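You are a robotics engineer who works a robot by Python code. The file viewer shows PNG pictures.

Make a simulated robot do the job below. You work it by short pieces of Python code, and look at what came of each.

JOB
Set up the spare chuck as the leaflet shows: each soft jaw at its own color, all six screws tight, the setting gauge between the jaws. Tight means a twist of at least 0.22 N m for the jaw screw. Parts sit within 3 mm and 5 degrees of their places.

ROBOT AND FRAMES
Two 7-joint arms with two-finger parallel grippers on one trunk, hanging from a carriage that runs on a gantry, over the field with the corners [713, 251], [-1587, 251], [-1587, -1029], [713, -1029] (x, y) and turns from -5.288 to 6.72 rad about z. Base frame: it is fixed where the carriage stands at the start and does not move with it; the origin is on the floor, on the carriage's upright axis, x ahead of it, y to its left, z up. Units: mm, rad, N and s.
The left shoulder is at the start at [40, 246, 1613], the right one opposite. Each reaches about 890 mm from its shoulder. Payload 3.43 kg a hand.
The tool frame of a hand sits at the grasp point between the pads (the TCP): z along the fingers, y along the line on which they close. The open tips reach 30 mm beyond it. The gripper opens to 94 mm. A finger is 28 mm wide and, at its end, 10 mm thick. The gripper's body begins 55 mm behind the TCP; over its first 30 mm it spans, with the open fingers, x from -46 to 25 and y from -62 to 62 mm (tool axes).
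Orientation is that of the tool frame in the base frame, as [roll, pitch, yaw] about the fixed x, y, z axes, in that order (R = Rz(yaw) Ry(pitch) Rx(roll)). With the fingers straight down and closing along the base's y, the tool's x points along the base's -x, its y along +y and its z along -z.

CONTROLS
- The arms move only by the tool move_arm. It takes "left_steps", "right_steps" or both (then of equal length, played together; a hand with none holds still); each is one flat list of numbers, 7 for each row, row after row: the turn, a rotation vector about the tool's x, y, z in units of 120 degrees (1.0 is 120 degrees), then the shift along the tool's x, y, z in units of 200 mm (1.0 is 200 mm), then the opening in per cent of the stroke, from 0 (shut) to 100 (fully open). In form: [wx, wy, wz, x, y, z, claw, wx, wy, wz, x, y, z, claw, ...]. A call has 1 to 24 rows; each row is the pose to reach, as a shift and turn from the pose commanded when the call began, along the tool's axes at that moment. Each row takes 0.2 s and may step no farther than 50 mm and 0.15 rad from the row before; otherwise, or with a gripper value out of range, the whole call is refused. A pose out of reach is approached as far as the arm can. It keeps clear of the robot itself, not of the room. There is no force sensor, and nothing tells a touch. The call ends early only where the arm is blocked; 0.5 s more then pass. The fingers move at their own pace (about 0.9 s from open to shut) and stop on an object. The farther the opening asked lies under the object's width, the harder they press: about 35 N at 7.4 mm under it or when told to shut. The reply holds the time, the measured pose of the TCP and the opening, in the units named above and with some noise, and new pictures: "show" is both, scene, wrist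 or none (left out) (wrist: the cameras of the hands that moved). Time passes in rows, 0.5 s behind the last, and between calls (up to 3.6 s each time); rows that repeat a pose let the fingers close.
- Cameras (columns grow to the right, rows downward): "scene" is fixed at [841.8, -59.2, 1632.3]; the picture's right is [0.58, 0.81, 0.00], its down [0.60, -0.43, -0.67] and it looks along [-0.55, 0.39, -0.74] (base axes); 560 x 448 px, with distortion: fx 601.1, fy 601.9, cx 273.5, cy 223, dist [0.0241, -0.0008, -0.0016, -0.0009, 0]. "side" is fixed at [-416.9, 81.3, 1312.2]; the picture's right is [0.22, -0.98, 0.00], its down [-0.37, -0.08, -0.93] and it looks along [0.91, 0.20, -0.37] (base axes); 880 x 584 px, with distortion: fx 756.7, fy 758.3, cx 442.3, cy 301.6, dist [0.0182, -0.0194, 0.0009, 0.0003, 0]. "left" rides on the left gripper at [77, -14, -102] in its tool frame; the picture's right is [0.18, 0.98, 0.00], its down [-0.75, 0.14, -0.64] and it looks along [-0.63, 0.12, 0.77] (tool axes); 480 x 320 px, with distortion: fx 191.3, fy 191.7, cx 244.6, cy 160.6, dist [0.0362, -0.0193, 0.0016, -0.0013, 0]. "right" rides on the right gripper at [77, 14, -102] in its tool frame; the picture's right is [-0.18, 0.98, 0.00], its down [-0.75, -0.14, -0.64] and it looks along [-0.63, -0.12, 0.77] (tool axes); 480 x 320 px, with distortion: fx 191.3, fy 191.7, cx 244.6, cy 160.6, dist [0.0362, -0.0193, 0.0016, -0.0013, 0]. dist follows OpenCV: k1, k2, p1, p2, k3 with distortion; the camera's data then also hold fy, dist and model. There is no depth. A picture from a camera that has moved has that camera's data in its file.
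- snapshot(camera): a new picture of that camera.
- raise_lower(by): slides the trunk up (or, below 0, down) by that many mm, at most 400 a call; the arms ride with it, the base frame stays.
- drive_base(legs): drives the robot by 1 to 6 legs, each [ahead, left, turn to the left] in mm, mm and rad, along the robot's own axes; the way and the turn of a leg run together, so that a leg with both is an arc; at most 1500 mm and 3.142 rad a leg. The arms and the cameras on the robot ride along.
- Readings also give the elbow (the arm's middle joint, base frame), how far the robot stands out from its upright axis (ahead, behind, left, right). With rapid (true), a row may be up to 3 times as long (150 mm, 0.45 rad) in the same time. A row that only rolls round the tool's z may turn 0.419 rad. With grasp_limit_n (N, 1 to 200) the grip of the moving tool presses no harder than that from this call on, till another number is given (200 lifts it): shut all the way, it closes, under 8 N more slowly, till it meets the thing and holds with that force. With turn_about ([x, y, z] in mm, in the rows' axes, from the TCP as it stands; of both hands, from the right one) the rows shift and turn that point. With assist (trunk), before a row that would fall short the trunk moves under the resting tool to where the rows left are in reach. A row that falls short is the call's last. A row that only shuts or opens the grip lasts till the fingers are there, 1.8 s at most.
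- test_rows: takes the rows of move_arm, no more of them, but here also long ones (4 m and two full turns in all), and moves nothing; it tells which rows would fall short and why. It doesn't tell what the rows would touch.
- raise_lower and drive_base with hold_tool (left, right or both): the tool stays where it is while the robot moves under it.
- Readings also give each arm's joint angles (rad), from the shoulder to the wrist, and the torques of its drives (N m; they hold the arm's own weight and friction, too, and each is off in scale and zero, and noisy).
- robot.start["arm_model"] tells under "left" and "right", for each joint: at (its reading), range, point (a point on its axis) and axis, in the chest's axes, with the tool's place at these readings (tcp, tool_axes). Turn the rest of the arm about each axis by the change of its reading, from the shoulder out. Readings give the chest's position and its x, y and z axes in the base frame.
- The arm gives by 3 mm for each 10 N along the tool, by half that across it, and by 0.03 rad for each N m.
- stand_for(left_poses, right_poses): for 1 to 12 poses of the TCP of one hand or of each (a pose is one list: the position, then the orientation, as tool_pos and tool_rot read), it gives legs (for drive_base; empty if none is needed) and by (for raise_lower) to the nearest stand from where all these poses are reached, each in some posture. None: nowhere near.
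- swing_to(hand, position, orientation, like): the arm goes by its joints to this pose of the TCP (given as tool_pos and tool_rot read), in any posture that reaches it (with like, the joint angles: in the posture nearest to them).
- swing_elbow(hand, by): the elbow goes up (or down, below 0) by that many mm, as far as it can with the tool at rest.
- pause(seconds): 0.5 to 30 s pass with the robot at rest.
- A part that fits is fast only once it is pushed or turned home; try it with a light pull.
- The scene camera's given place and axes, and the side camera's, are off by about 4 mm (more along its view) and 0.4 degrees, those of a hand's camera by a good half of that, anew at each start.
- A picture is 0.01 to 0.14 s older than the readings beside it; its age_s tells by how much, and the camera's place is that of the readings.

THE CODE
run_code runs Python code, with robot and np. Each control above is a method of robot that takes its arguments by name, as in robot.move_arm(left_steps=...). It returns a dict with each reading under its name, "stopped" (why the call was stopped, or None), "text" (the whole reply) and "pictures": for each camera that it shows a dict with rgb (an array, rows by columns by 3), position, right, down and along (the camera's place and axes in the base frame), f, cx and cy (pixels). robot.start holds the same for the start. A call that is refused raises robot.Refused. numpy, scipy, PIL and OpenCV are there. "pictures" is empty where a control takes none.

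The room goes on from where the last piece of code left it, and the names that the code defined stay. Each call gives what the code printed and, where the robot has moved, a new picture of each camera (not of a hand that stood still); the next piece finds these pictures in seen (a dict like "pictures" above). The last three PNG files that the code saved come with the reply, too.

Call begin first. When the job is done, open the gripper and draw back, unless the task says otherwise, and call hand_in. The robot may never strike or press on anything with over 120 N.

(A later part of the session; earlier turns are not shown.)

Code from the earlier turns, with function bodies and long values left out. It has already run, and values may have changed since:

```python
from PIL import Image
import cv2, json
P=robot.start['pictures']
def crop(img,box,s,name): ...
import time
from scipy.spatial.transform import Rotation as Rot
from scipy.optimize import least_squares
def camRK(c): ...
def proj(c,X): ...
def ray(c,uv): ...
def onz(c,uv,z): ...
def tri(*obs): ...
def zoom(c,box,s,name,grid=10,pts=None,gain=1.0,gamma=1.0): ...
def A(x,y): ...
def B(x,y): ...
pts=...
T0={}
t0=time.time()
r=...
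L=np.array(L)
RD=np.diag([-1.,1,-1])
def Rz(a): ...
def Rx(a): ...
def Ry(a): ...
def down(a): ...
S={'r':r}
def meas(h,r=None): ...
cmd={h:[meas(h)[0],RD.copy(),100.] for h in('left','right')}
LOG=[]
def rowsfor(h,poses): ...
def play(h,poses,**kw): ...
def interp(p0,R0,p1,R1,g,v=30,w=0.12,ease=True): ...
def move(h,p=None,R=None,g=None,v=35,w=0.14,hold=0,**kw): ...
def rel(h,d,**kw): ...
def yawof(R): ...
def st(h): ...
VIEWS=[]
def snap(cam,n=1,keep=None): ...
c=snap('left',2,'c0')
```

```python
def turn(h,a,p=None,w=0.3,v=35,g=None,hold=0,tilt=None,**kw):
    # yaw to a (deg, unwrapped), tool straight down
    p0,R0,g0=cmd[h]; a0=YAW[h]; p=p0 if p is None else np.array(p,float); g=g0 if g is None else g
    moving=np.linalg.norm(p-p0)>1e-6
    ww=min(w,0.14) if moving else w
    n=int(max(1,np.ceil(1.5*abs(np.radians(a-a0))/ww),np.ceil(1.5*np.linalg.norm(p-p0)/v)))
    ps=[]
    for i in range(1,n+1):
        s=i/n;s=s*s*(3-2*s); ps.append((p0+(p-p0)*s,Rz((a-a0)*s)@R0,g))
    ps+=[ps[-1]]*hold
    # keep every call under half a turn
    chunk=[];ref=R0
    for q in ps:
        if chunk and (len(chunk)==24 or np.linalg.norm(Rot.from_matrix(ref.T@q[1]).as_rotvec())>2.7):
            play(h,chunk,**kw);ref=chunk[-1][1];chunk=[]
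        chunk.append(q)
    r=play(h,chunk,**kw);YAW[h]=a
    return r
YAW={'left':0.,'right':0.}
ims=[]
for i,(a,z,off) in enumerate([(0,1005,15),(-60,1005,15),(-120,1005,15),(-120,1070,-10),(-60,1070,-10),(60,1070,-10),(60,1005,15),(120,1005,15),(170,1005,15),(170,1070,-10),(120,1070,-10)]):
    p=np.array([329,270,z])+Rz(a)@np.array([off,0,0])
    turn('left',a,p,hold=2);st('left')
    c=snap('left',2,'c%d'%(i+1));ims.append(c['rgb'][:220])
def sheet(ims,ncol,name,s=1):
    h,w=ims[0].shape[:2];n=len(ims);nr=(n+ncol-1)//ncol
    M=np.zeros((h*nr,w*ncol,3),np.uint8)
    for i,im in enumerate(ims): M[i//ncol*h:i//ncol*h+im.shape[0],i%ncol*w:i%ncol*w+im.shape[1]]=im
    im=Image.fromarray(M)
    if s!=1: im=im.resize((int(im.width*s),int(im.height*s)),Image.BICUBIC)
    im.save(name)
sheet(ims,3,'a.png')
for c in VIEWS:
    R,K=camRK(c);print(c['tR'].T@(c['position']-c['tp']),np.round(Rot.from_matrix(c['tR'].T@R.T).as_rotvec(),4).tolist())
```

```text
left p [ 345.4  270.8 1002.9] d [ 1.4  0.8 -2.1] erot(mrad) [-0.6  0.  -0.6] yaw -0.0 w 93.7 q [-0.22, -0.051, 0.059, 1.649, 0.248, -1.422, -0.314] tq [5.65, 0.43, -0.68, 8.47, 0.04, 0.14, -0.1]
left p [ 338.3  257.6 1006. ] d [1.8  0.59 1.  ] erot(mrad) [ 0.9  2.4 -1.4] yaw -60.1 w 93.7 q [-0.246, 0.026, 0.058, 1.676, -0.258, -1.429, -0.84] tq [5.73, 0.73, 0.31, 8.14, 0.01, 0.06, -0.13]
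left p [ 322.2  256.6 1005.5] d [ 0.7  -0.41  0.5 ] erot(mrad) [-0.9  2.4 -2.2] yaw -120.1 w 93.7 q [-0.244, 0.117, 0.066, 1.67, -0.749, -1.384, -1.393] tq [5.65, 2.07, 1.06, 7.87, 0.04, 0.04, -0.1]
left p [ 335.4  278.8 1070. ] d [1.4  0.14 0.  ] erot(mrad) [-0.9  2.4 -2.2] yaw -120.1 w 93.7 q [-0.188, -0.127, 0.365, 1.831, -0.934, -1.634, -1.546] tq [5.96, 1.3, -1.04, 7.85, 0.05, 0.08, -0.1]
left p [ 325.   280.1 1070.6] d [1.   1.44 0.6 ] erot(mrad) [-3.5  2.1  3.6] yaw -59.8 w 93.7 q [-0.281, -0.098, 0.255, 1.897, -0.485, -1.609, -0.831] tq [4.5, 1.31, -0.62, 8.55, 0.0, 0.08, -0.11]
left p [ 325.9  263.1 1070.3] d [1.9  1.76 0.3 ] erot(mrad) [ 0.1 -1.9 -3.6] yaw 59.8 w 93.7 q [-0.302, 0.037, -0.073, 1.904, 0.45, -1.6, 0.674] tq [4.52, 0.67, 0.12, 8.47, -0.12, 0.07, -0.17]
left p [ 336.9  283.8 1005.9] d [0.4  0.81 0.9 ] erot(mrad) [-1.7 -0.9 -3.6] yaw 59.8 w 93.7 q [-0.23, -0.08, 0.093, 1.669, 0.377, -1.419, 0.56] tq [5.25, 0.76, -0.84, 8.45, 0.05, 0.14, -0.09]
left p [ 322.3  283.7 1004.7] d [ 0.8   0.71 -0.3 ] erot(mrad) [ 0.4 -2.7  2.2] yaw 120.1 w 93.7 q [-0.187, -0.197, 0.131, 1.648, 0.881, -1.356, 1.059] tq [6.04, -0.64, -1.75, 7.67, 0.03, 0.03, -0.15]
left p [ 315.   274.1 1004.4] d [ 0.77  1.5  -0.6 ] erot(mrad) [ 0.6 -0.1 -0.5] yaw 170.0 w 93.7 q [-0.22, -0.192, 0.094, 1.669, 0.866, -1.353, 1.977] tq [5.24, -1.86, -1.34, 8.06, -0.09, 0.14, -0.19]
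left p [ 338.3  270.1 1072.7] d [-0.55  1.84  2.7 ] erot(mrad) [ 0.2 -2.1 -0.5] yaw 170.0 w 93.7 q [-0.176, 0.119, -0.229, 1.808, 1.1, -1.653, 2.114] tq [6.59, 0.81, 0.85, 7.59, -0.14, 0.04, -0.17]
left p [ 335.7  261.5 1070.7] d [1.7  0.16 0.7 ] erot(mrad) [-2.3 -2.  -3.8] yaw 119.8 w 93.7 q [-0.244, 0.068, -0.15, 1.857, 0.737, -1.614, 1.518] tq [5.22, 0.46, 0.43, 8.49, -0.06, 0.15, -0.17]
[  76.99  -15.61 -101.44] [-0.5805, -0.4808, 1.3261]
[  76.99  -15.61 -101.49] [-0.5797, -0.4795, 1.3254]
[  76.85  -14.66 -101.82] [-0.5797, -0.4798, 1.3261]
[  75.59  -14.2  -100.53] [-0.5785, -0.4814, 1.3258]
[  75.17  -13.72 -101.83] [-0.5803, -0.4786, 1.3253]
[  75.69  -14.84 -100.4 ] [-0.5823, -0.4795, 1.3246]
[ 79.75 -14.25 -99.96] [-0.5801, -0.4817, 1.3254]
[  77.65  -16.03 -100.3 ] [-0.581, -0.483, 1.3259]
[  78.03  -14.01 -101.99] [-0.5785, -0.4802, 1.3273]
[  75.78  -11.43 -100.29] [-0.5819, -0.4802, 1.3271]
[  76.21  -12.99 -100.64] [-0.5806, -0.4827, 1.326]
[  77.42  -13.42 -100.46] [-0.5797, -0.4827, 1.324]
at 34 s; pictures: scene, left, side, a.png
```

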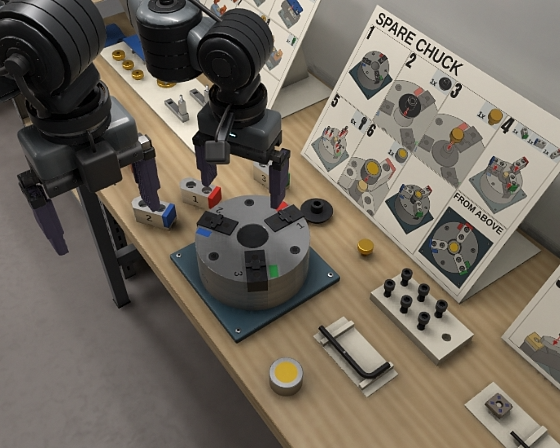

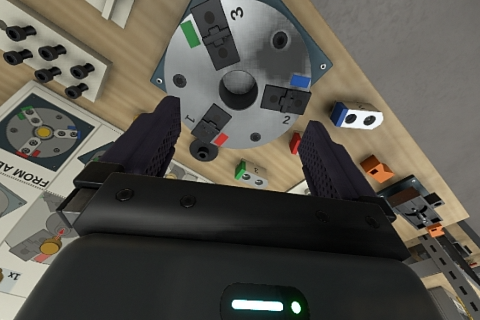

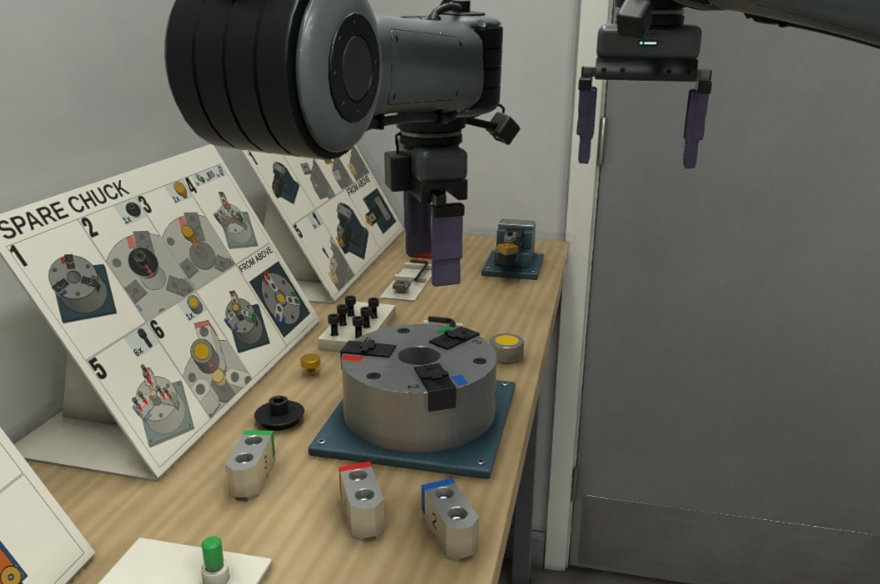

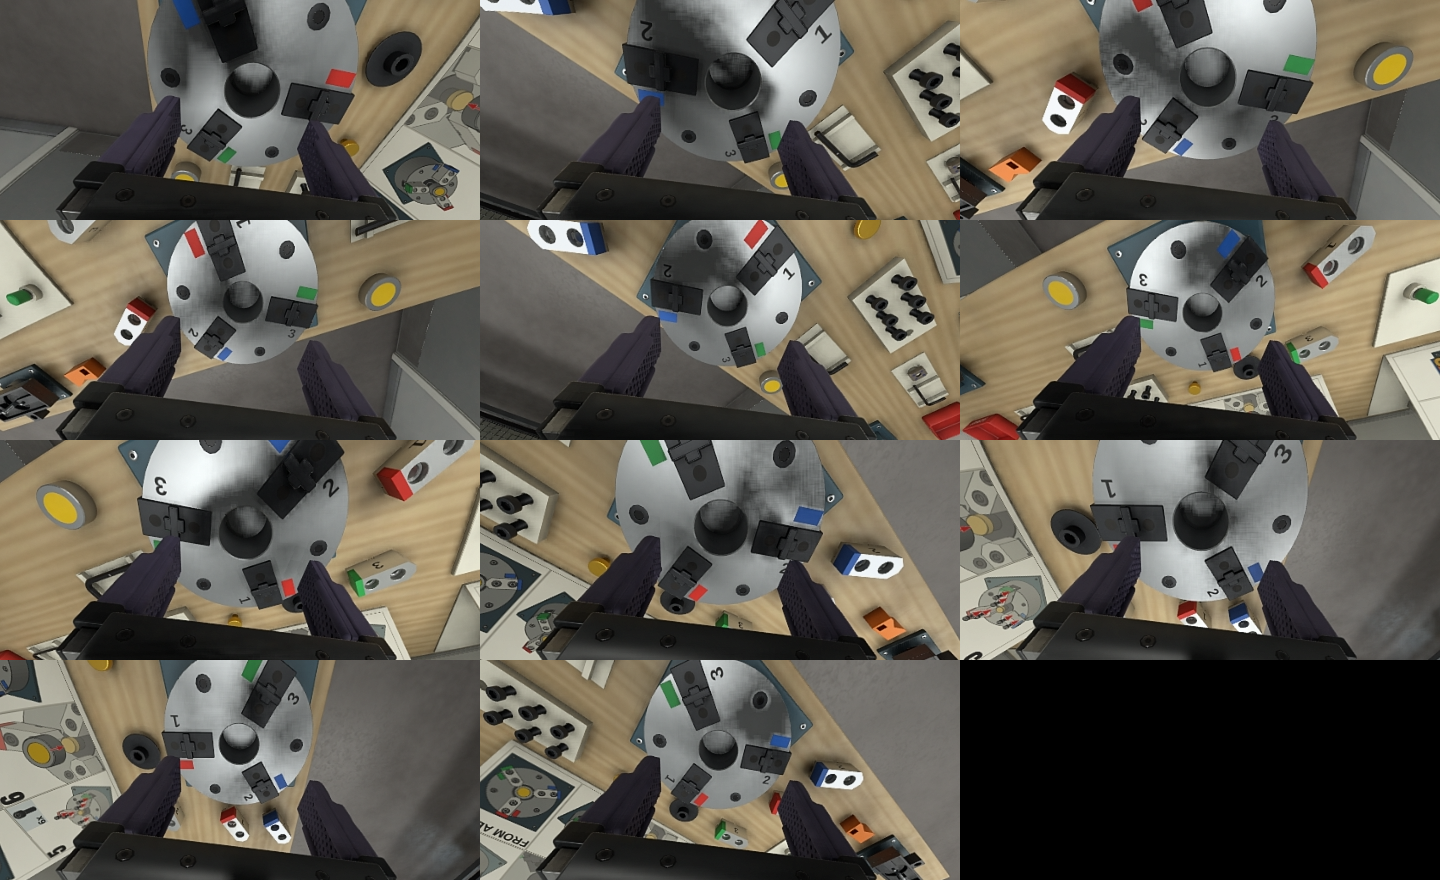

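```python
def rect(c,ctr,half,res=0.25,ax=None):
    # top view of the plane through ctr; x to the right, y up
    hx,hy=(half,half) if np.isscalar(half) else half
    xs=np.arange(-hx,hx+1e-6,res);ys=np.arange(hy,-hy-1e-6,-res)
    X,Y=np.meshgrid(xs,ys)
    ex,ey=(np.array([1.,0,0]),np.array([0,1.,0])) if ax is None else ax
    W=np.array(ctr,float)+X[...,None]*ex+Y[...,None]*ey
    uv=fproj(c,W.reshape(-1,3)).reshape(X.shape+(2,)).astype(np.float32)
    im=cv2.remap(c['rgb'],uv[...,0],uv[...,1],cv2.INTER_CUBIC,borderValue=(255,0,255))
    return im,X,Y
def fproj(c,X):
    R,K=camRK(c);Xc=(np.atleast_2d(X)-c['position'])@R.T
    z=np.maximum(Xc[:,2],1e-3);x=Xc[:,0]/z;y=Xc[:,1]/z;k1,k2,p1,p2,k3=c['dist'];r2=x*x+y*y
    bad=r2>3.2
    f=1+k1*r2+k2*r2*r2+k3*r2**3
    xd=x*f+2*p1*x*y+p2*(r2+2*x*x);yd=y*f+p1*(r2+2*y*y)+2*p2*x*y
    uv=np.c_[c['f']*xd+c['cx'],c['fy']*yd+c['cy']];uv[bad]=-1000
    return uv
sheet([rect(c,[329,270,936],100,0.5)[0] for c in VIEWS],4,'a.png')
```

```text
at 34 s; pictures: a.png
```

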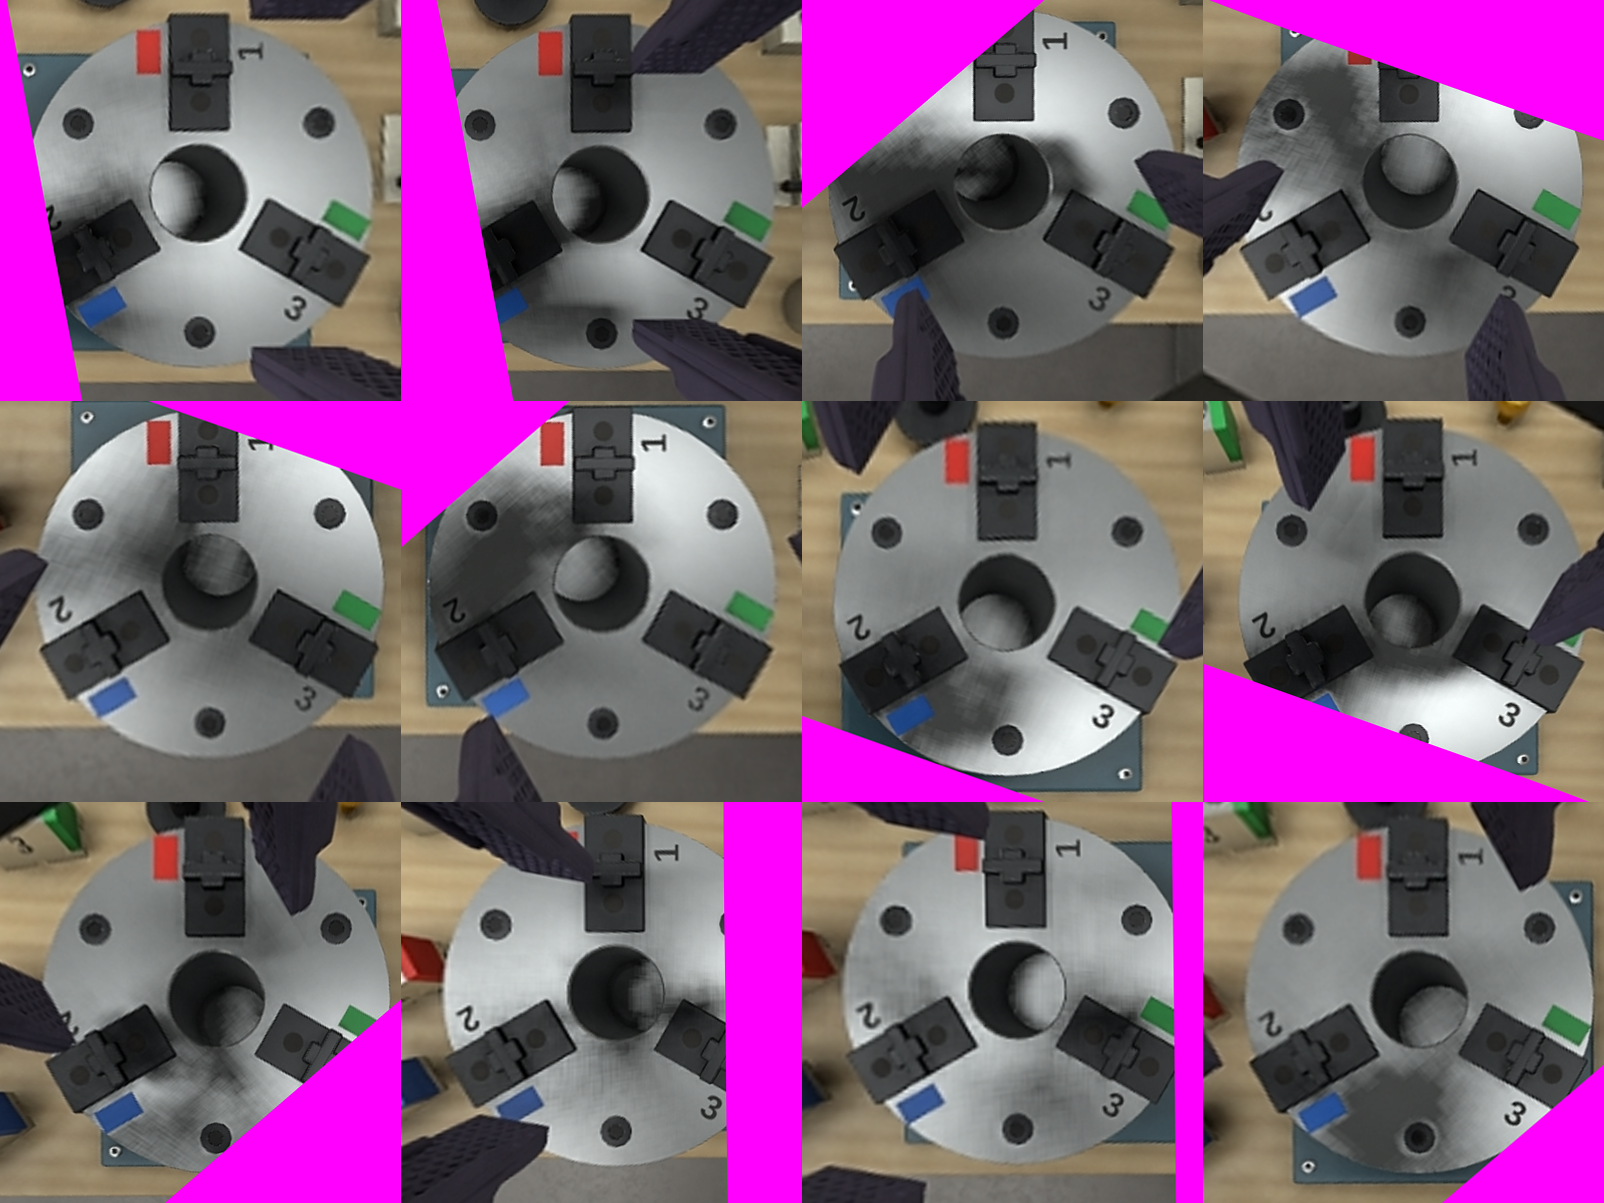

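```python
from scipy.ndimage import map_coordinates, gaussian_filter1d
def gmask(w=93.7):
    m=np.zeros((320,480),np.uint8)
    cv2.fillPoly(m,[np.array([(0,320),(50,210),(72,178),(90,158),(135,108),(150,108),(165,92),(184,93),(185,135),(172,172),(305,190),(293,147),(307,116),(323,118),(360,170),(385,195),(415,255),(470,320)])],1)
    return m>0
GM=gmask()
def edgefind(c,X,T,search=3.0,pol=0,mask=None,minc=5,chan=None,sig=None):
    uv=fproj(c,X);t=fproj(c,X+T*0.1)-uv;t/=np.linalg.norm(t,axis=1)[:,None]+1e-12
    n=np.c_[t[:,1],-t[:,0]]
    s=np.arange(-search-1,search+1.01,0.25)
    img=c['rgb'].astype(float);H,W=img.shape[:2]
    ok=(uv[:,0]>3)&(uv[:,0]<W-4)&(uv[:,1]>3)&(uv[:,1]<H-4)
    if mask is not None: ok&=~mask[np.clip(uv[:,1].astype(int),0,H-1),np.clip(uv[:,0].astype(int),0,W-1)]
    prof=0
    for o in(-0.7,0,0.7):
        q=uv[:,None,:]+n[:,None,:]*s[None,:,None]+t[:,None,:]*o
        q=q.astype(np.float32)
        prof=prof+cv2.remap(img.astype(np.float32),q[...,0],q[...,1],cv2.INTER_CUBIC)/3
    g=gaussian_filter1d(prof,2.0,axis=1,order=1)*4
    if chan is not None: gm=g@np.array(chan,float); gm=gm*pol if pol else abs(gm)
    elif pol: gm=g.mean(2)*pol
    else: gm=np.linalg.norm(g,axis=2)/np.sqrt(3)
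    sc=gm*np.exp(-0.5*(s/(sig or search))**2)
    ismax=np.zeros_like(gm,bool);ismax[:,4:-4]=(gm[:,4:-4]>=gm[:,3:-5])&(gm[:,4:-4]>=gm[:,5:-3])
    sc=np.where(ismax,sc,-1);i=np.clip(sc.argmax(1),1,len(s)-2);k=np.arange(len(i))
    a,b,cc=gm[k,i-1],gm[k,i],gm[k,i+1]
    d=s[i]+0.25*np.clip(0.5*(a-cc)/(a-2*b+cc-1e-9),-1,1)
    ok&=(sc.max(1)>0)&(b>minc)
    return uv+n*d[:,None],n,ok,b
def circ(ctr,r,n=24,a0=0,a1=360,ax=None):
    a=np.radians(np.linspace(a0,a1,n,endpoint=(a1-a0<360)))
    ex,ey=(np.array([1.,0,0]),np.array([0,1.,0])) if ax is None else ax
    return np.array(ctr,float)+r*(np.outer(np.cos(a),ex)+np.outer(np.sin(a),ey)),np.outer(-np.sin(a),ex)+np.outer(np.cos(a),ey)
def seg(a,b,n=8,m=0.12):
    a=np.array(a,float);b=np.array(b,float);s=np.linspace(m,1-m,n)
    return a+np.outer(s,b-a),np.tile((b-a)/np.linalg.norm(b-a),(n,1))
def cat(L): return np.vstack([x[0] for x in L]),np.vstack([x[1] for x in L])
def xf(XT,p,R): return XT[0]@R.T+p,XT[1]@R.T
# chuck model in its own frame; jaw frames: x radial
def chuck_model(m):
    Ro,Rb,rb,rr,x0,x1,y0,y1,zj,jw,j0=m
    L=[circ([0,0,0],Rb,40)]
    for a in(90,210,330):
        l=[circ([0,0,0],Ro,14,22,98),circ(Rz(60)@[rb,0,0],rr,14),
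           seg([x0,y0,0],[x1,y0,0],5,.2),seg([x0,y1,0],[x1,y1,0],5,.2),seg([x0,y0,0],[x0,y1,0],3,.3)]
        L.append(xf(cat(l),np.zeros(3),Rz(a)))
    return cat(L)
m0=np.array([87,24,70,7.6,60,81,20,31,4,15,31.])
def withpose(c,p,R): # R: columns right, down, along
    d=dict(c);d['position']=np.array(p,float);d['right'],d['down'],d['along']=R.T;return d
def camR(c): return camRK(c)[0].T
def pert(c,x):
    R=camR(c);return withpose(c,c['position']+x[:3],Rot.from_rotvec(x[3:6]/1000).as_matrix()@R)
def fitcam(c,XT,x0=np.zeros(6),searches=(6,4,2.5,1.5,1.5),mask=None,prior=(5,5,5,10,10,10)):
    x=np.array(x0,float)
    for s in searches:
        q,n,ok,b=edgefind(pert(c,x),XT[0],XT[1],s,mask=mask)
        f=lambda y:np.r_[((fproj(pert(c,y),XT[0][ok])-q[ok])*n[ok]).sum(1),0.3*(y-x0)/np.array(prior)]
        o=least_squares(f,x,loss='cauchy',f_scale=max(0.25,s/6));x=o.x
    return x,q,n,ok,np.median(abs(o.fun))
CH=np.array([331,274.,936.5])
fits=[]
for c in VIEWS:
    x0=np.r_[c['tR']@np.array([-3.5,0,0]),0,0,0]
    x,q,n,ok,e=fitcam(c,xf(chuck_model(m0),CH,np.eye(3)),x0,mask=GM);fits.append((x,q,n,ok));print(c['name'],x,c['tR'].T@x[:3],ok.sum(),round(e,2))
```

```text
c0 [ 1.94 -1.47  0.7   7.89 -2.47 -0.92] [-1.94 -1.47 -0.7 ] 154 0.21
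c1 [ 1.66  0.34  0.69  3.78 -2.61 -2.4 ] [-1.66  0.34 -0.69] 142 0.33
c2 [ 2.25 -8.23  1.06 15.48  2.62  3.41] [-8.25 -2.16 -1.07] 101 0.15
c3 [-2.86 -3.84  1.77 -2.75 -9.95 -1.57] [-4.76 -0.55 -1.76] 126 0.29
c4 [-3.95 -4.33  0.92 -2.46 -6.51 -1.8 ] [-5.73 -1.25 -0.91] 153 0.14
c5 [ 0.48 -3.68  1.11 -1.52 -3.82 -2.96] [-3.43 -1.44 -1.1 ] 151 0.18
c6 [-0.5   2.38  0.86  6.39  0.32 -1.43] [-1.81  1.63 -0.86] 151 0.18
c7 [-2.54  2.76  0.75  2.06  2.53 -3.8 ] [-1.11  3.58 -0.76] 108 0.2
c8 [-4.9   1.65  0.64  2.01  3.69 -0.8 ] [-3.88  3.41 -0.66] 138 0.28
c9 [-4.06 -2.41  1.77  5.67  2.85 -7.85] [-3.58  3.08 -1.78] 103 0.22
c10 [-3.73 -0.57  1.05 -7.34  4.2  -2.08] [-3.58  1.21 -1.06] 146 0.18
c11 [-3.21  2.13 -0.07  0.02 10.28 -0.52] [-3.45  1.73  0.05] 155 0.17
at 34 s; pictures: none, as the robot has not moved
```

```python
plan=[(0,1060,0),(0,1005,15),(-60,1005,15),(-120,1005,15),(-120,1070,-10),(-60,1070,-10),(60,1070,-10),(60,1005,15),(120,1005,15),(170,1005,15),(170,1070,-10),(120,1070,-10)]
for c,(a,z,off) in zip(VIEWS,plan): c['cp']=np.array([329,270,z])+Rz(a)@[off,0,0];c['cR']=down(a)
RM0=Rot.from_matrix([c['tR'].T@camR(c) for c in VIEWS]).mean().as_matrix();PM0=np.array([77,-14,-102.])
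print(RM0.T, np.mean([c['tR'].T@(c['position']-c['tp']) for c in VIEWS],0))
def toolfromcam(c,RM=RM0,PM=PM0):
    R=camR(c)@RM.T;return c['position']-R@PM,R
def camfrom(c,src,he,d=np.zeros(6)):
    p,R={'cam':toolfromcam(c),'tool':(c['tp'],c['tR']),'cmd':(c['cp'],c['cR'])}[src]
    R=Rot.from_rotvec(d[3:]/1000).as_matrix()@R;p=p+d[:3]
    return withpose(c,p+R@(PM0+he[:3]),R@Rot.from_rotvec(he[3:]/1000).as_matrix()@RM0)
# refine model shape with free cameras
m=m0.copy();X=np.array([f[0] for f in fits])
for it in range(3):
    obs=[edgefind(pert(c,x),*xf(chuck_model(m),CH,np.eye(3)),1.8,mask=GM) for c,x in zip(VIEWS,X)]
    def f(y):
        mm=m.copy();mm[[0,1,3,4,5,6,7]]=y[:7];W=chuck_model(mm)[0]+CH
        return np.concatenate([((fproj(pert(c,x),W[ok])-q[ok])*n[ok]).sum(1) for c,x,(q,n,ok,b) in zip(VIEWS,y[7:].reshape(-1,6),obs)])
    o=least_squares(f,np.r_[m[[0,1,3,4,5,6,7]],X.ravel()],loss='cauchy',f_scale=0.25);m[[0,1,3,4,5,6,7]]=o.x[:7];X=o.x[7:].reshape(-1,6)
    print(m,np.median(abs(o.fun)))
for src in('cam','tool','cmd'):
    def f(y):
        W=(chuck_model(m)[0]*y[10])@Rz(y[9]).T+y[6:9]
        return np.concatenate([((fproj(camfrom(c,src,y[:6]),W[ok])-q[ok])*n[ok]).sum(1) for c,(q,n,ok,b) in zip(VIEWS,obs)])
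    o=least_squares(f,np.r_[np.zeros(6),CH,0,1],loss='soft_l1',f_scale=0.4);print(src,np.round(o.x,3).tolist(),np.median(abs(o.fun)))
```

```text
[[ 0.18  0.98 -0.  ]
 [-0.75  0.14 -0.64]
 [-0.63  0.12  0.77]] [  76.84  -14.23 -100.93]
[87.44 24.21 70.    7.8  59.99 26.82 19.   30.99  4.   15.   31.  ] 0.11954930111750688
[ 87.45  24.23  70.     7.8   59.98 105.72  18.21  30.7    4.    15.    31.  ] 0.14577909598250116
[ 87.45  24.22  70.     7.8   59.98 206.75  18.93  30.94   4.    15.    31.  ] 0.13525515771961377
cam [-2.008, 1.95, -247.896, 1.013, -5.859, 7.296, 332.695, 274.879, 1182.228, -0.182, 1.005] 0.3765763111670578
tool [-2.646, 1.024, -123.771, -1.107, -3.858, 2.589, 332.866, 276.288, 1058.517, 0.024, 1.006] 0.3460201439038002
cmd [-3.628, 1.573, -10.85, -3.314, -3.431, 13.304, 331.911, 275.4, 947.685, -0.559, 0.996] 0.4219995868223485
at 34 s; pictures: none, as the robot has not moved
```

```python
m[5]=81;m[6]=19;m[7]=31
X=[];obs=[]
for c,f_ in zip(VIEWS,fits):
    x,q,n,ok,e=fitcam(c,xf(chuck_model(m),CH,np.eye(3)),f_[0],(2.5,1.5,1.5),mask=GM,prior=(20,20,20,50,50,50));X.append(x);obs.append((q,n,ok,None))
for src in('cam','tool','cmd'):
    def f(y):
        W=(chuck_model(m)[0]*y[10])@Rz(y[9]).T+y[6:9]
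        return np.r_[np.concatenate([((fproj(camfrom(c,src,y[:6]),W[ok])-q[ok])*n[ok]).sum(1) for c,(q,n,ok,b) in zip(VIEWS,obs)]),y[2]*5]
    o=least_squares(f,np.r_[np.zeros(6),CH,0,1],loss='soft_l1',f_scale=0.4);print(src,np.round(o.x,3).tolist(),np.median(abs(o.fun)))
    y=o.x;W=(chuck_model(m)[0]*y[10])@Rz(y[9]).T+y[6:9];D=[]
    for c,(q,n,ok,b) in zip(VIEWS,obs):
        g=lambda d:np.r_[((fproj(camfrom(c,src,y[:6],d),W[ok])-q[ok])*n[ok]).sum(1),d[3:]*0.3]
        D.append(least_squares(g,np.zeros(6),loss='cauchy',f_scale=0.25).x)
    D=np.array(D);print(D);print('sd',D.std(0))
print(np.array([np.r_[c['tp']-c['cp'],toolfromcam(c)[0]-c['cp']] for c in VIEWS]))
```

```text
cam [-2.59, 2.652, -0.012, -0.268, -5.206, 15.814, 332.775, 274.796, 935.359, -0.691, 1.0] 0.39640906338761495
[[  0.14  -0.48  -0.12   0.56  -0.03   0.38]
 [  0.07  -0.3   -0.18   3.23   0.42  -0.18]
 [  0.02  -3.33  -0.69  19.51   0.12  10.39]
 [  0.16   0.68   0.61   0.63 -10.95   0.54]
 [ -0.82   0.36   0.18   0.43  -6.98  -0.01]
 [ -0.45  -0.48   0.51   0.43  -0.14  -0.48]
 [  0.31   0.18   0.7   -0.04   0.34   0.34]
 [ -1.05  -0.34  -0.22  -0.34   4.85   0.07]
 [ -0.35   0.78   0.    -4.72  -0.01   0.91]
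 [  1.27   1.15   1.11   0.12   0.05  -2.77]
 [  1.26  -0.67   0.47  -0.44  -0.3   -0.51]
 [ -0.65  -0.13  -0.14  -0.28   0.18   0.17]]
sd [0.7  1.09 0.48 5.66 3.87 3.04]
tool [-2.552, 1.05, -0.005, -2.047, -4.789, 3.351, 332.849, 276.17, 935.083, -0.002, 1.005] 0.3003954167193971
[[ 0.21 -0.51  0.22  0.5  -0.03  0.11]
 [-0.04  0.2  -0.17  0.33  0.63 -0.17]
 [-0.01 -2.   -0.38 18.92  0.16  9.89]
 [-0.17  0.65 -0.31  4.   -8.4  -0.02]
 [-0.57 -0.14  0.88  2.68 -5.65  0.3 ]
 [ 0.11 -0.32 -0.05  0.29 -0.11  0.29]
 [-0.69 -1.05 -0.35 -0.05  0.06  0.21]
 [ 0.05 -0.17 -1.16 -0.27  0.47 -0.87]
 [ 0.19  0.92  0.47 -6.33 -0.22 -0.14]
 [-0.41 -0.6   0.08  0.17  0.11 -4.08]
 [ 0.24 -0.09  0.23 -0.17 -0.17 -1.67]
 [-0.63  0.76 -0.6  -0.06  0.04  1.  ]]
sd [0.33 0.78 0.51 5.69 2.72 3.13]
cmd [-3.435, 1.605, 0.0, -4.399, -3.975, 17.02, 331.961, 275.367, 936.894, -0.766, 0.996] 0.4036969956473132
[[-0.21  0.75 -1.49  0.21  0.17  0.16]
 [ 0.06  0.2  -2.02  0.05  0.47  0.03]
 [ 0.42 -1.6   0.76 17.09  0.23  8.84]
 [ 0.2  -0.25  0.44  4.44 -0.29 -2.56]
 [ 0.45 -0.58  0.46  0.74 -0.3  -1.15]
 [ 0.01  0.1   0.2  -0.48  0.39  4.85]
 [ 0.36  0.01 -0.38 -0.05 -0.33 -2.27]
 [-0.59 -0.53 -0.03 -0.39 -0.05 -4.01]
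 [-0.04  0.21  0.4  -0.62 -7.01  1.46]
 [-0.2   0.23 -0.27  0.49  0.23 -3.09]
 [-0.89  0.93  2.48 -0.02 -0.24 -1.59]
 [ 0.33 -0.2  -0.34 -0.3  -0.23 -1.43]]
sd [0.4  0.63 1.08 4.8  1.96 3.5 ]
[[ 0.9   2.   -1.4   0.92  0.41 -1.95]
 [ 1.4   0.8  -2.1   1.28 -0.73 -2.7 ]
 [ 1.8   0.59  1.    1.26  0.24  0.74]
 [ 0.7  -0.41  0.5  -0.31 -1.39 -1.04]
 [ 1.4   0.14  0.    0.97 -1.54 -0.27]
 [ 1.    1.44  0.6   1.2   0.02 -0.94]
 [ 1.9   1.76  0.3   0.82 -0.73 -1.71]
 [ 0.4   0.81  0.9   2.03 -0.65 -0.66]
 [ 0.8   0.71 -0.3   1.53 -0.23 -0.45]
 [ 0.77  1.5  -0.6  -0.95 -0.95 -2.26]
 [-0.55  1.84  2.7  -1.63  1.13  1.44]
 [ 1.7   0.16  0.7   1.45 -0.35 -0.77]]
at 34 s; pictures: none, as the robot has not moved
```

```python
def snap(cam,n=1,keep=None):
    cs=[robot.snapshot(camera=cam)['pictures'][cam] for i in range(n)]
    c=dict(cs[-1])
    if n>1: c['rgb']=np.mean([x['rgb'].astype(float) for x in cs],0).round().astype(np.uint8)
    c['cam']=cam
    if cam in('left','right'): c['tp'],c['tR']=meas(cam); c['w']=S['r'][cam+'_gripper_width'];c['cp'],c['cR']=cmd[cam][0].copy(),cmd[cam][1].copy()
    if keep: c['name']=keep;VIEWS.append(c)
    return c
turn('left',0,[332,275,1050])
ims=[]
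for i,(a,tx,ty,z) in enumerate([(0,0,25,1030),(0,0,-22,1030),(0,22,0,1030),(0,-22,0,1030),(90,0,22,1030),(90,0,-20,1030)]):
    R=down(a)@Rx(tx)@Ry(ty)
    p=np.array([332,275,937])-R[:,2]*(z-937)-R[:,0]*5
    if a!=YAW['left']: move('left',[332,275,1050],down(YAW['left']));turn('left',a)
    move('left',p,R,hold=2);st('left')
    c=snap('left',2,'t%d'%i);ims.append(c['rgb'][:220])
move('left',[332,275,1060],down(90))
sheet(ims,3,'a.png')
```

```text
left p [ 377.1  274.9 1019.8] d [ 1.26 -0.1   0.63] erot(mrad) [ 4.2  2.7 -2.5] yaw -0.1 w 93.7 q [0.159, -0.04, 0.284, 1.237, -0.696, -1.876, 0.457] tq [11.41, 1.06, -0.86, 7.78, -0.29, -0.21, -0.1]
left p [ 302.1  274.5 1025.5] d [ 0.3 -0.5  0.4] erot(mrad) [ 1.5 -0.  -1. ] yaw -0.1 w 93.7 q [-0.529, 0.424, -0.175, 1.915, -0.183, -0.93, 0.59] tq [1.63, 5.43, 2.46, 7.72, 0.38, 0.3, -0.13]
left p [ 338.1  310.  1024. ] d [1.1  0.16 0.77] erot(mrad) [-0.6 -1.  -1.6] yaw -0.1 w 93.7 q [-0.058, 0.431, 0.11, 1.412, -1.459, -0.749, 1.279] tq [8.4, 9.91, 3.36, 6.51, -0.33, 0.35, -0.12]
left p [ 337.   240.3 1024. ] d [0.   0.14 0.77] erot(mrad) [-2.4 -0.   1.6] yaw 0.1 w 93.7 q [0.012, 0.309, -0.393, 1.56, -1.145, -1.641, 1.536] tq [8.1, 2.05, 2.53, 7.35, -0.12, -0.19, -0.16]
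left p [ 333.   315.4 1020.9] d [ 1.    0.93 -0.46] erot(mrad) [-0.   0.5 -4.4] yaw 89.8 w 93.7 q [0.052, -0.218, 0.511, 1.508, 1.072, -1.707, -0.003] tq [9.02, 1.27, -1.99, 7.34, 0.03, -0.22, -0.13]
STOPPED None t: 54.9
left_tool_pos: [333.2, 311.3, 1022.7]
left_tool_rot: [3.139, -0.353, -1.574]
left_gripper_width: 93.7
left_joint angles: [0.04, -0.227, 0.483, 1.525, 1.086, -1.676, 0.009]
left_joint torques: [8.33, 1.36, -1.97, 7.61, 0.02, -0.18, -0.11]
left_elbow: [81.0, 184.1, 1283.1]
left hand out of reach, approached as far as the arm can: row 2 (row 2: the arm would meet the robot's body; short by 7.0 mm and 0.087 rad)
right_tool_pos: [388.5, 55.6, 1181.9]
right_tool_rot: [3.141, -0.001, -3.141]
right_gripper_width: 93.7
right_joint angles: [0.197, -0.127, -0.756, 1.651, 0.141, -1.885, 0.628]
right_joint torques: [10.24, -8.85, 0.04, 8.18, -0.05, 0.01, 0.01]
right_elbow: [129.0, -185.7, 1291.5]
left joints allow a turn about the tool's z of: [0.0, -3.316]
trunk travel left (down, up): [-766.0, 15.0]
robot x, y, heading: [-1.3, 0.9, 0.001]
stands out: [442.0, 94.0, 427.0, 311.0]
chest position: [-0.3, -0.4, 1613.2]
chest axes: [[1.0, 0.0, 0.0], [0.0, 1.0, -0.0003], [0.0, 0.0003, 1.0]]
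Traceback (most recent call last):
  File "code11", line 16, in <module>
    move('left',p,R,hold=2);st('left')
    ~~~~^^^^^^^^^^^^^^^^^^^
  File "code5", line 44, in move
    return play(h,ps,**kw)
  File "code5", line 27, in play
    print('STOPPED',r['stopped'],r['text']); raise RuntimeError('stopped')
                                             ^^^^^^^^^^^^^^^^^^^^^^^^^^^^^
RuntimeError: stopped
at 55 s; pictures: scene, left, side
```

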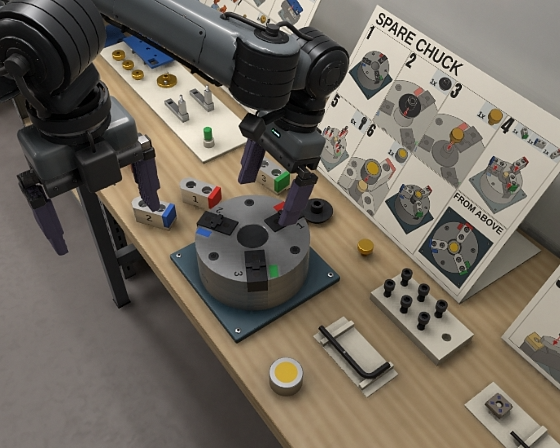

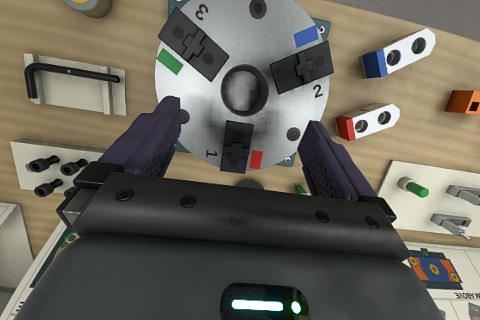

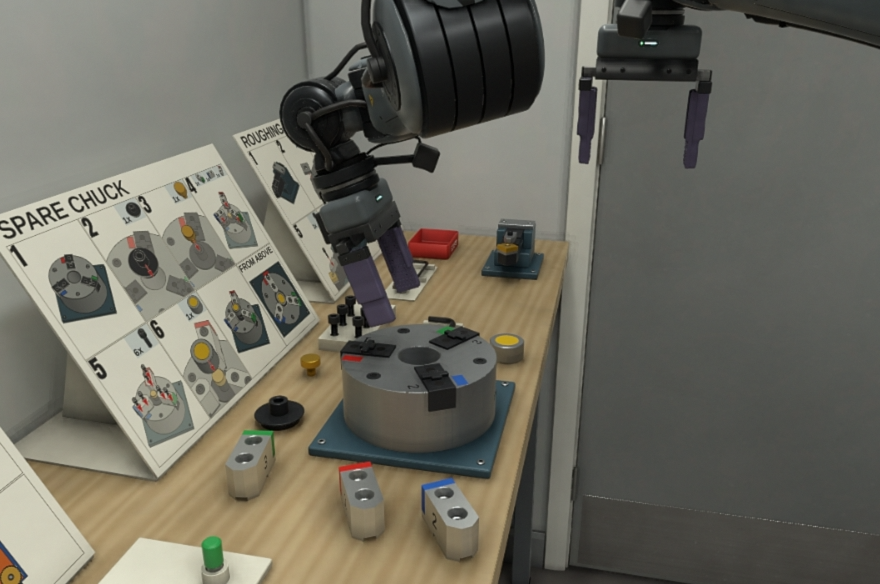

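```python
def resync(h):
    p,R=meas(h);cmd[h][0]=p.copy();cmd[h][1]=R.copy()
def play(h,poses,**kw):
    for i in range(0,len(poses),24):
        ch=poses[i:i+24]
        r=robot.move_arm(**{h+'_steps':rowsfor(h,ch)},**kw)
        S['r']=r;LOG.append(r['text'])
        cmd[h]=[np.array(ch[-1][0],float),ch[-1][1].copy(),ch[-1][2]]
        p,R=meas(h)
        if r['stopped'] or np.linalg.norm(p-cmd[h][0])>12 or 'out of reach' in r['text']:
            print('STOPPED',r['stopped'],r['text']); resync(h); raise RuntimeError('stopped')
    return r
resync('left')
move('right',[330,-150,1182]);st('right')
move('left',[332,275,1060],down(90),hold=1);st('left')
print(S['r']['text'])
```

```text
STOPPED None t: 57.7
left_tool_pos: [333.4, 312.3, 1021.1]
left_tool_rot: [3.139, -0.351, -1.574]
left_gripper_width: 93.7
left_joint angles: [0.04, -0.227, 0.485, 1.525, 1.084, -1.676, 0.007]
left_joint torques: [8.36, 1.27, -2.14, 7.61, -0.02, -0.31, -0.15]
left_elbow: [84.9, 184.4, 1281.5]
right_tool_pos: [330.3, -146.1, 1180.9]
right_tool_rot: [3.139, -0.001, -3.141]
right_gripper_width: 93.7
right_joint angles: [-0.213, 0.044, -0.3, 2.138, -0.058, -1.923, 0.356]
right_joint torques: [5.77, -1.57, -0.77, 8.23, -0.14, -0.12, 0.04]
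right_elbow: [-3.3, -255.6, 1274.3]
right hand out of reach, approached as far as the arm can: row 10 (row 10: the arm would meet the robot's body; short by 4.0 mm and 0.0 rad)
right joints allow a turn about the tool's z of: [2.967, 0.0]
trunk travel left (down, up): [-766.0, 15.0]
robot x, y, heading: [-1.3, 0.9, 0.001]
stands out: [395.0, 94.0, 428.0, 316.0]
chest position: [-0.3, -0.1, 1613.3]
chest axes: [[1.0, 0.0, -0.0001], [0.0, 1.0, 0.0001], [0.0001, -0.0001, 1.0]]
Traceback (most recent call last):
  File "code12", line 15, in <module>
    move('right',[330,-150,1182]);st('right')
    ~~~~^^^^^^^^^^^^^^^^^^^^^^^^^
  File "code5", line 44, in move
    return play(h,ps,**kw)
  File "code12", line 12, in play
    print('STOPPED',r['stopped'],r['text']); resync(h); raise RuntimeError('stopped')
                                                        ^^^^^^^^^^^^^^^^^^^^^^^^^^^^^
RuntimeError: stopped
at 58 s; pictures: scene, right, side
```

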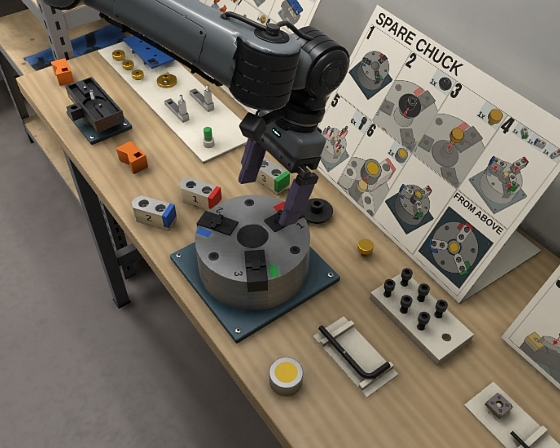

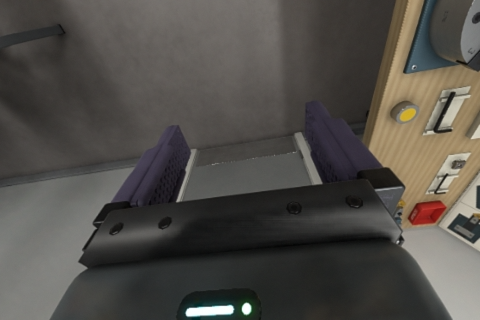

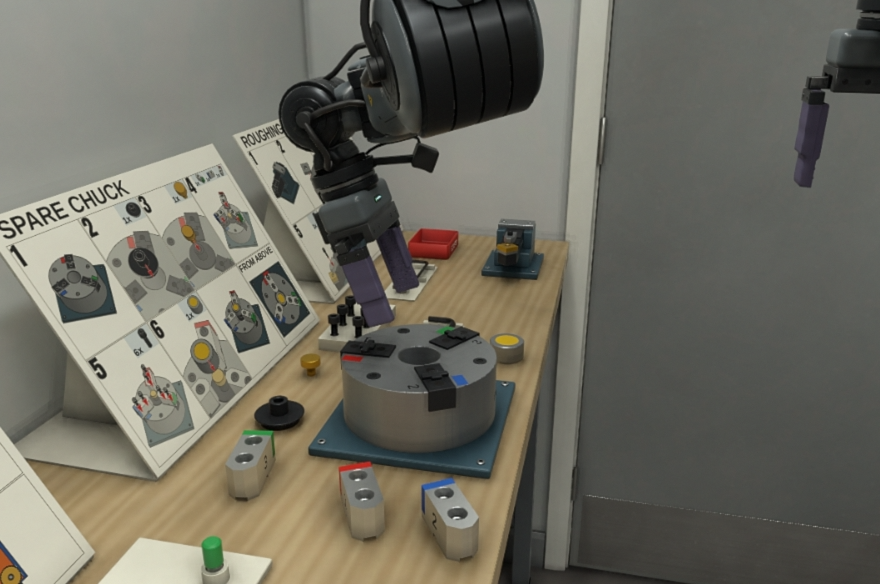

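```python
def test(h,poses):
    r=robot.test_rows(**{h+'_steps':rowsfor(h,poses)});print(r['text']);return r
ps=interp(cmd['left'][0],cmd['left'][1],[332,275,1060],down(90),100,35,.14)
r=test('left',ps);print(r)
AM=robot.start['arm_model']
def fk(h,q,chest=None):
    M=AM[h];pts=np.array(M['point'],float);ax=np.array(M['axis'],float);tcp=np.array(M['tcp'],float);Rt=np.array(M['tool_axes'],float).T
    ax/=np.linalg.norm(ax,axis=1)[:,None]
    for i in range(7):
        R=Rot.from_rotvec(ax[i]*(q[i]-M['at'][i])).as_matrix();o=pts[i].copy()
        pts[i+1:]=(pts[i+1:]-o)@R.T+o;ax[i+1:]=ax[i+1:]@R.T;tcp=R@(tcp-o)+o;Rt=R@Rt
    r=S['r'];cp=np.array(r['chest position']);cR=np.array(r['chest axes']).T
    if chest is not None: cp,cR=chest
    return pts@cR.T+cp,ax@cR.T,cR@tcp+cp,cR@Rt
for h in('left','right'):
    o=fk(h,S['r'][h+'_joint angles']);print(o[0],o[2],meas(h)[0])
```

```text
every row is in reach
{'stopped': None, 'text': 'every row is in reach', 'every row is in reach': '', 'pictures': {}}
[[  39.7   173.1  1613.31]
 [  39.7   246.1  1613.32]
 [  43.64  223.23 1514.35]
 [  80.57  184.13 1281.3 ]
 [ 332.2   302.   1218.7 ]
 [ 333.07  377.75 1199.48]
 [ 332.9   358.73 1147.88]] [ 332.49  312.03 1021.21] [ 333.4  312.3 1021.1]
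[[  39.7  -173.3  1613.28]
 [  39.7  -246.3  1613.27]
 [  18.24 -250.74 1514.06]
 [  -2.76 -251.87 1275.74]
 [ 261.69 -170.92 1343.64]
 [ 330.43 -145.31 1370.51]
 [ 330.35 -145.25 1315.51]] [ 330.16 -145.09 1180.51] [ 330.3 -146.1 1180.9]
at 58 s; pictures: scene, side
```

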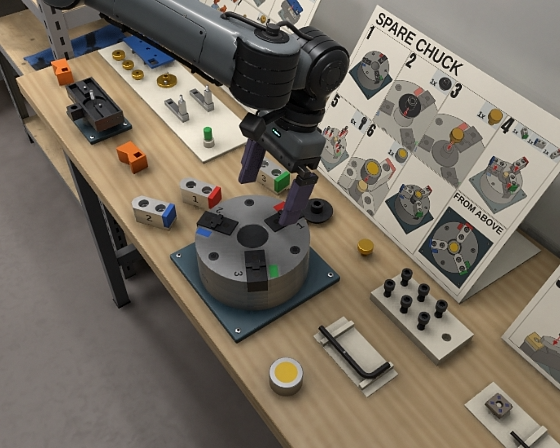

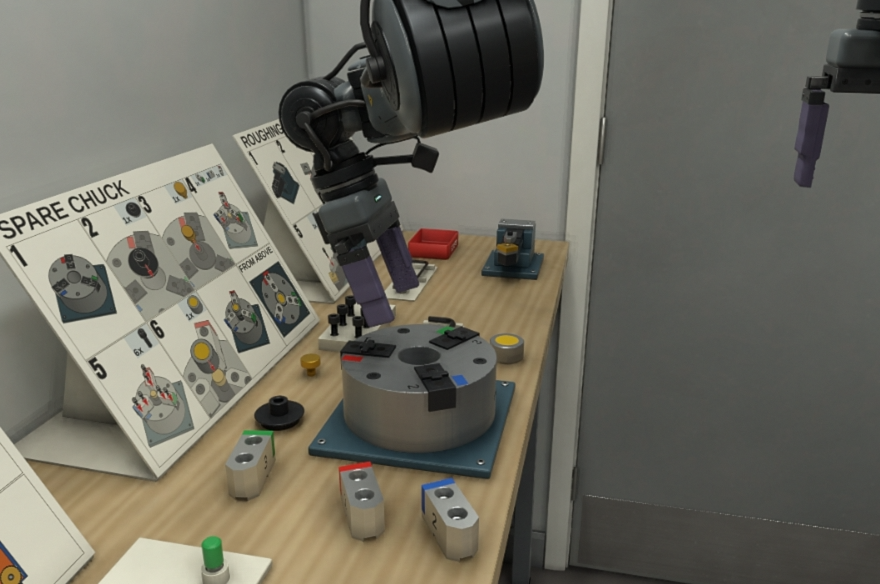

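```python
play('left',ps+[ps[-1]]);st('left')
c=snap('left',2,'t5')
def chuck_model2(m):
    Ro,Rb,rb,rr,x0,x1,y0,y1,zj,jw,j0=m
    L=[circ([0,0,0],Rb,40)];pol=[np.full(40,0)]
    for a in(90,210,330):
        l=[circ([0,0,0],Ro,14,22,98),circ(Rz(60)@[rb,0,0],rr,14),
           seg([x0,y0,0],[x1,y0,0],5,.2),seg([x0,y1,0],[x1,y1,0],5,.2),seg([x0,y0,0],[x0,y1,0],3,.3)]
        L.append(xf(cat(l),np.zeros(3),Rz(a)))
    return cat(L)
he=np.array([-2.55,1.05,0,-2,-4.8,3.3]);CH=np.array([332.8,276,935.3])
def overlay(c,Xs,box=(0,0,480,220),s=3,name=None,**kw):
    return zoom(c,box,s,name,20,pts=fproj(c,Xs),**kw)
obs=[];CF=[]
for c in VIEWS:
    c0=camfrom(c,'tool',he)
    x,q,n,ok,e=fitcam(c0,xf(chuck_model(m),CH,np.eye(3)),np.zeros(6),(3,2,1.5,1.2),mask=GM,prior=(1,1,1,2,2,2));obs.append((q,n,ok,None));CF.append(pert(c0,x));print(c['name'],x,ok.sum(),round(e,2))
sheet([rect(c,CH,100,0.5)[0] for c in CF[12:]],3,'a.png')
```

```text
left p [ 331.8  276.6 1060. ] d [-0.2  1.6  0. ] erot(mrad) [ 8.  -4.6  6.8] yaw 90.4 w 93.7 q [-0.15, 0.077, -0.211, 1.744, 1.321, -1.607, 0.475] tq [6.98, 0.4, 0.38, 7.53, -0.14, -0.02, -0.16]
c0 [ 0.52 -0.81 -0.7   1.15 -0.11  0.16] 154 0.14
c1 [ 0.41 -0.02 -0.67  0.9   1.39 -0.08] 142 0.13
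c2 [-0.24 -4.72  0.07 18.71  0.81  9.68] 101 0.18
c3 [-0.83 -0.26 -0.46  4.31 -6.88 -0.41] 126 0.17
c4 [-0.97 -0.83  0.14  2.15 -4.14  0.21] 153 0.1
c5 [ 0.23 -0.95 -0.98  0.68 -0.42  0.43] 151 0.09
c6 [-0.41 -0.66 -1.19 -0.65  0.64  0.33] 151 0.12
c7 [ 0.19  0.21 -1.63 -1.3   1.15 -1.07] 109 0.12
c8 [-0.19  1.48  0.17 -5.52 -0.7  -0.37] 138 0.13
c9 [-0.65 -1.19 -0.54  0.5   0.35 -4.6 ] 102 0.15
c10 [-0.3  -0.18 -0.69 -0.86 -0.49 -1.85] 147 0.13
c11 [-0.73  1.   -1.59 -0.06  0.54  1.2 ] 155 0.09
t0 [ 0.26  0.98 -0.5  -1.53  1.82  0.59] 150 0.13
t1 [ 1.75  0.51 -0.19  0.43  0.45  0.35] 152 0.21
t2 [ 0.62 -0.81 -0.58  2.4   2.22 -1.68] 150 0.17
t3 [ 1.75  1.12 -0.65  0.12  1.86  0.17] 149 0.14
t4 [-0.43  0.38 -0.57 -1.07  0.07  0.15] 126 0.11
t5 [ 0.12  0.62 -0.67 -0.8   0.26 -1.07] 137 0.12
at 59 s; pictures: scene, left, side, a.png
```

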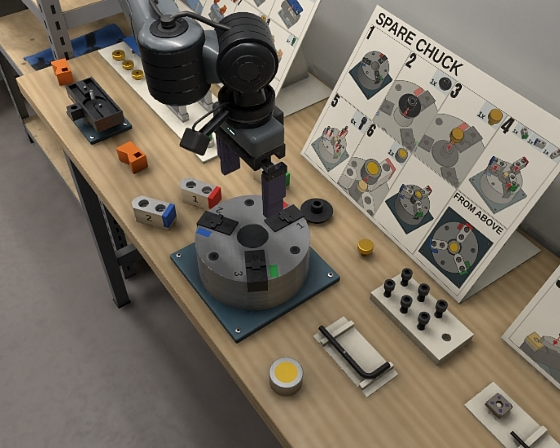

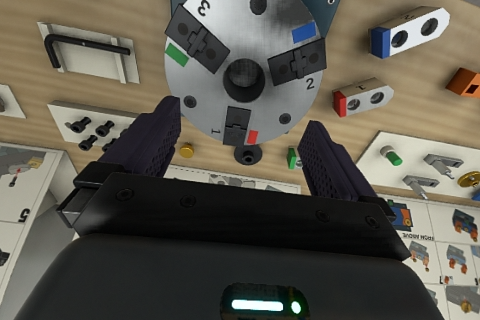

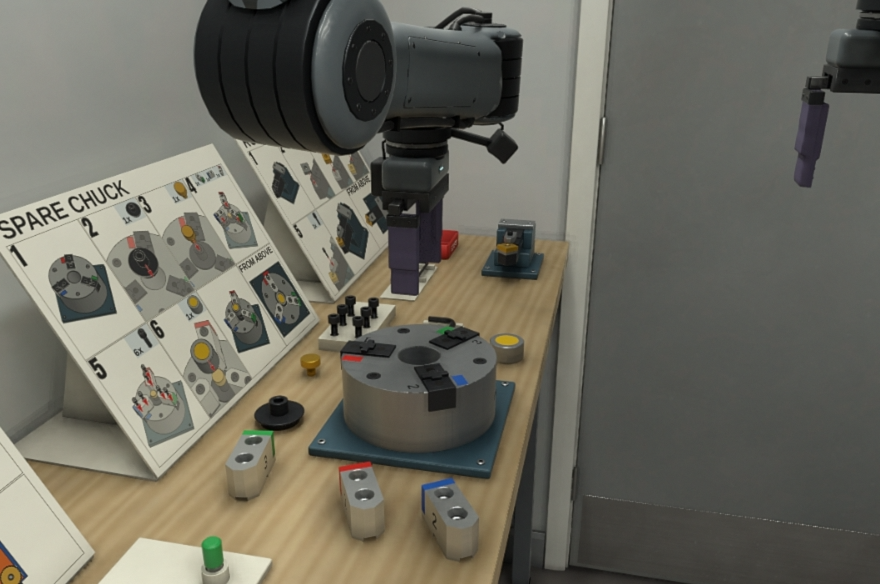

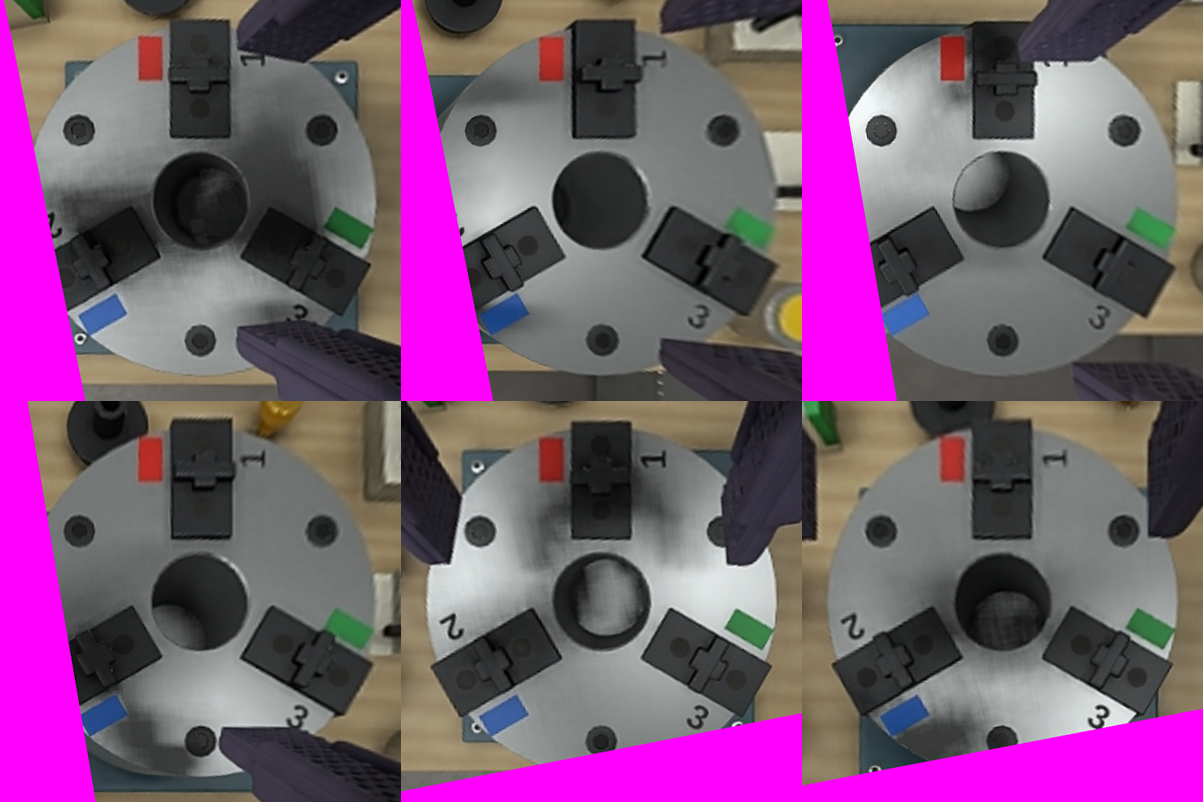

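```python
W=xf(chuck_model(m),CH,np.eye(3))[0]
overlay(CF[2],W,(120,0,380,180),5,'a.png',gamma=0.7)
overlay(camfrom(VIEWS[2],'tool',he),W,(120,0,380,180),5,'b.png',gamma=0.7)
```

```text
at 59 s; pictures: a.png, b.png
```

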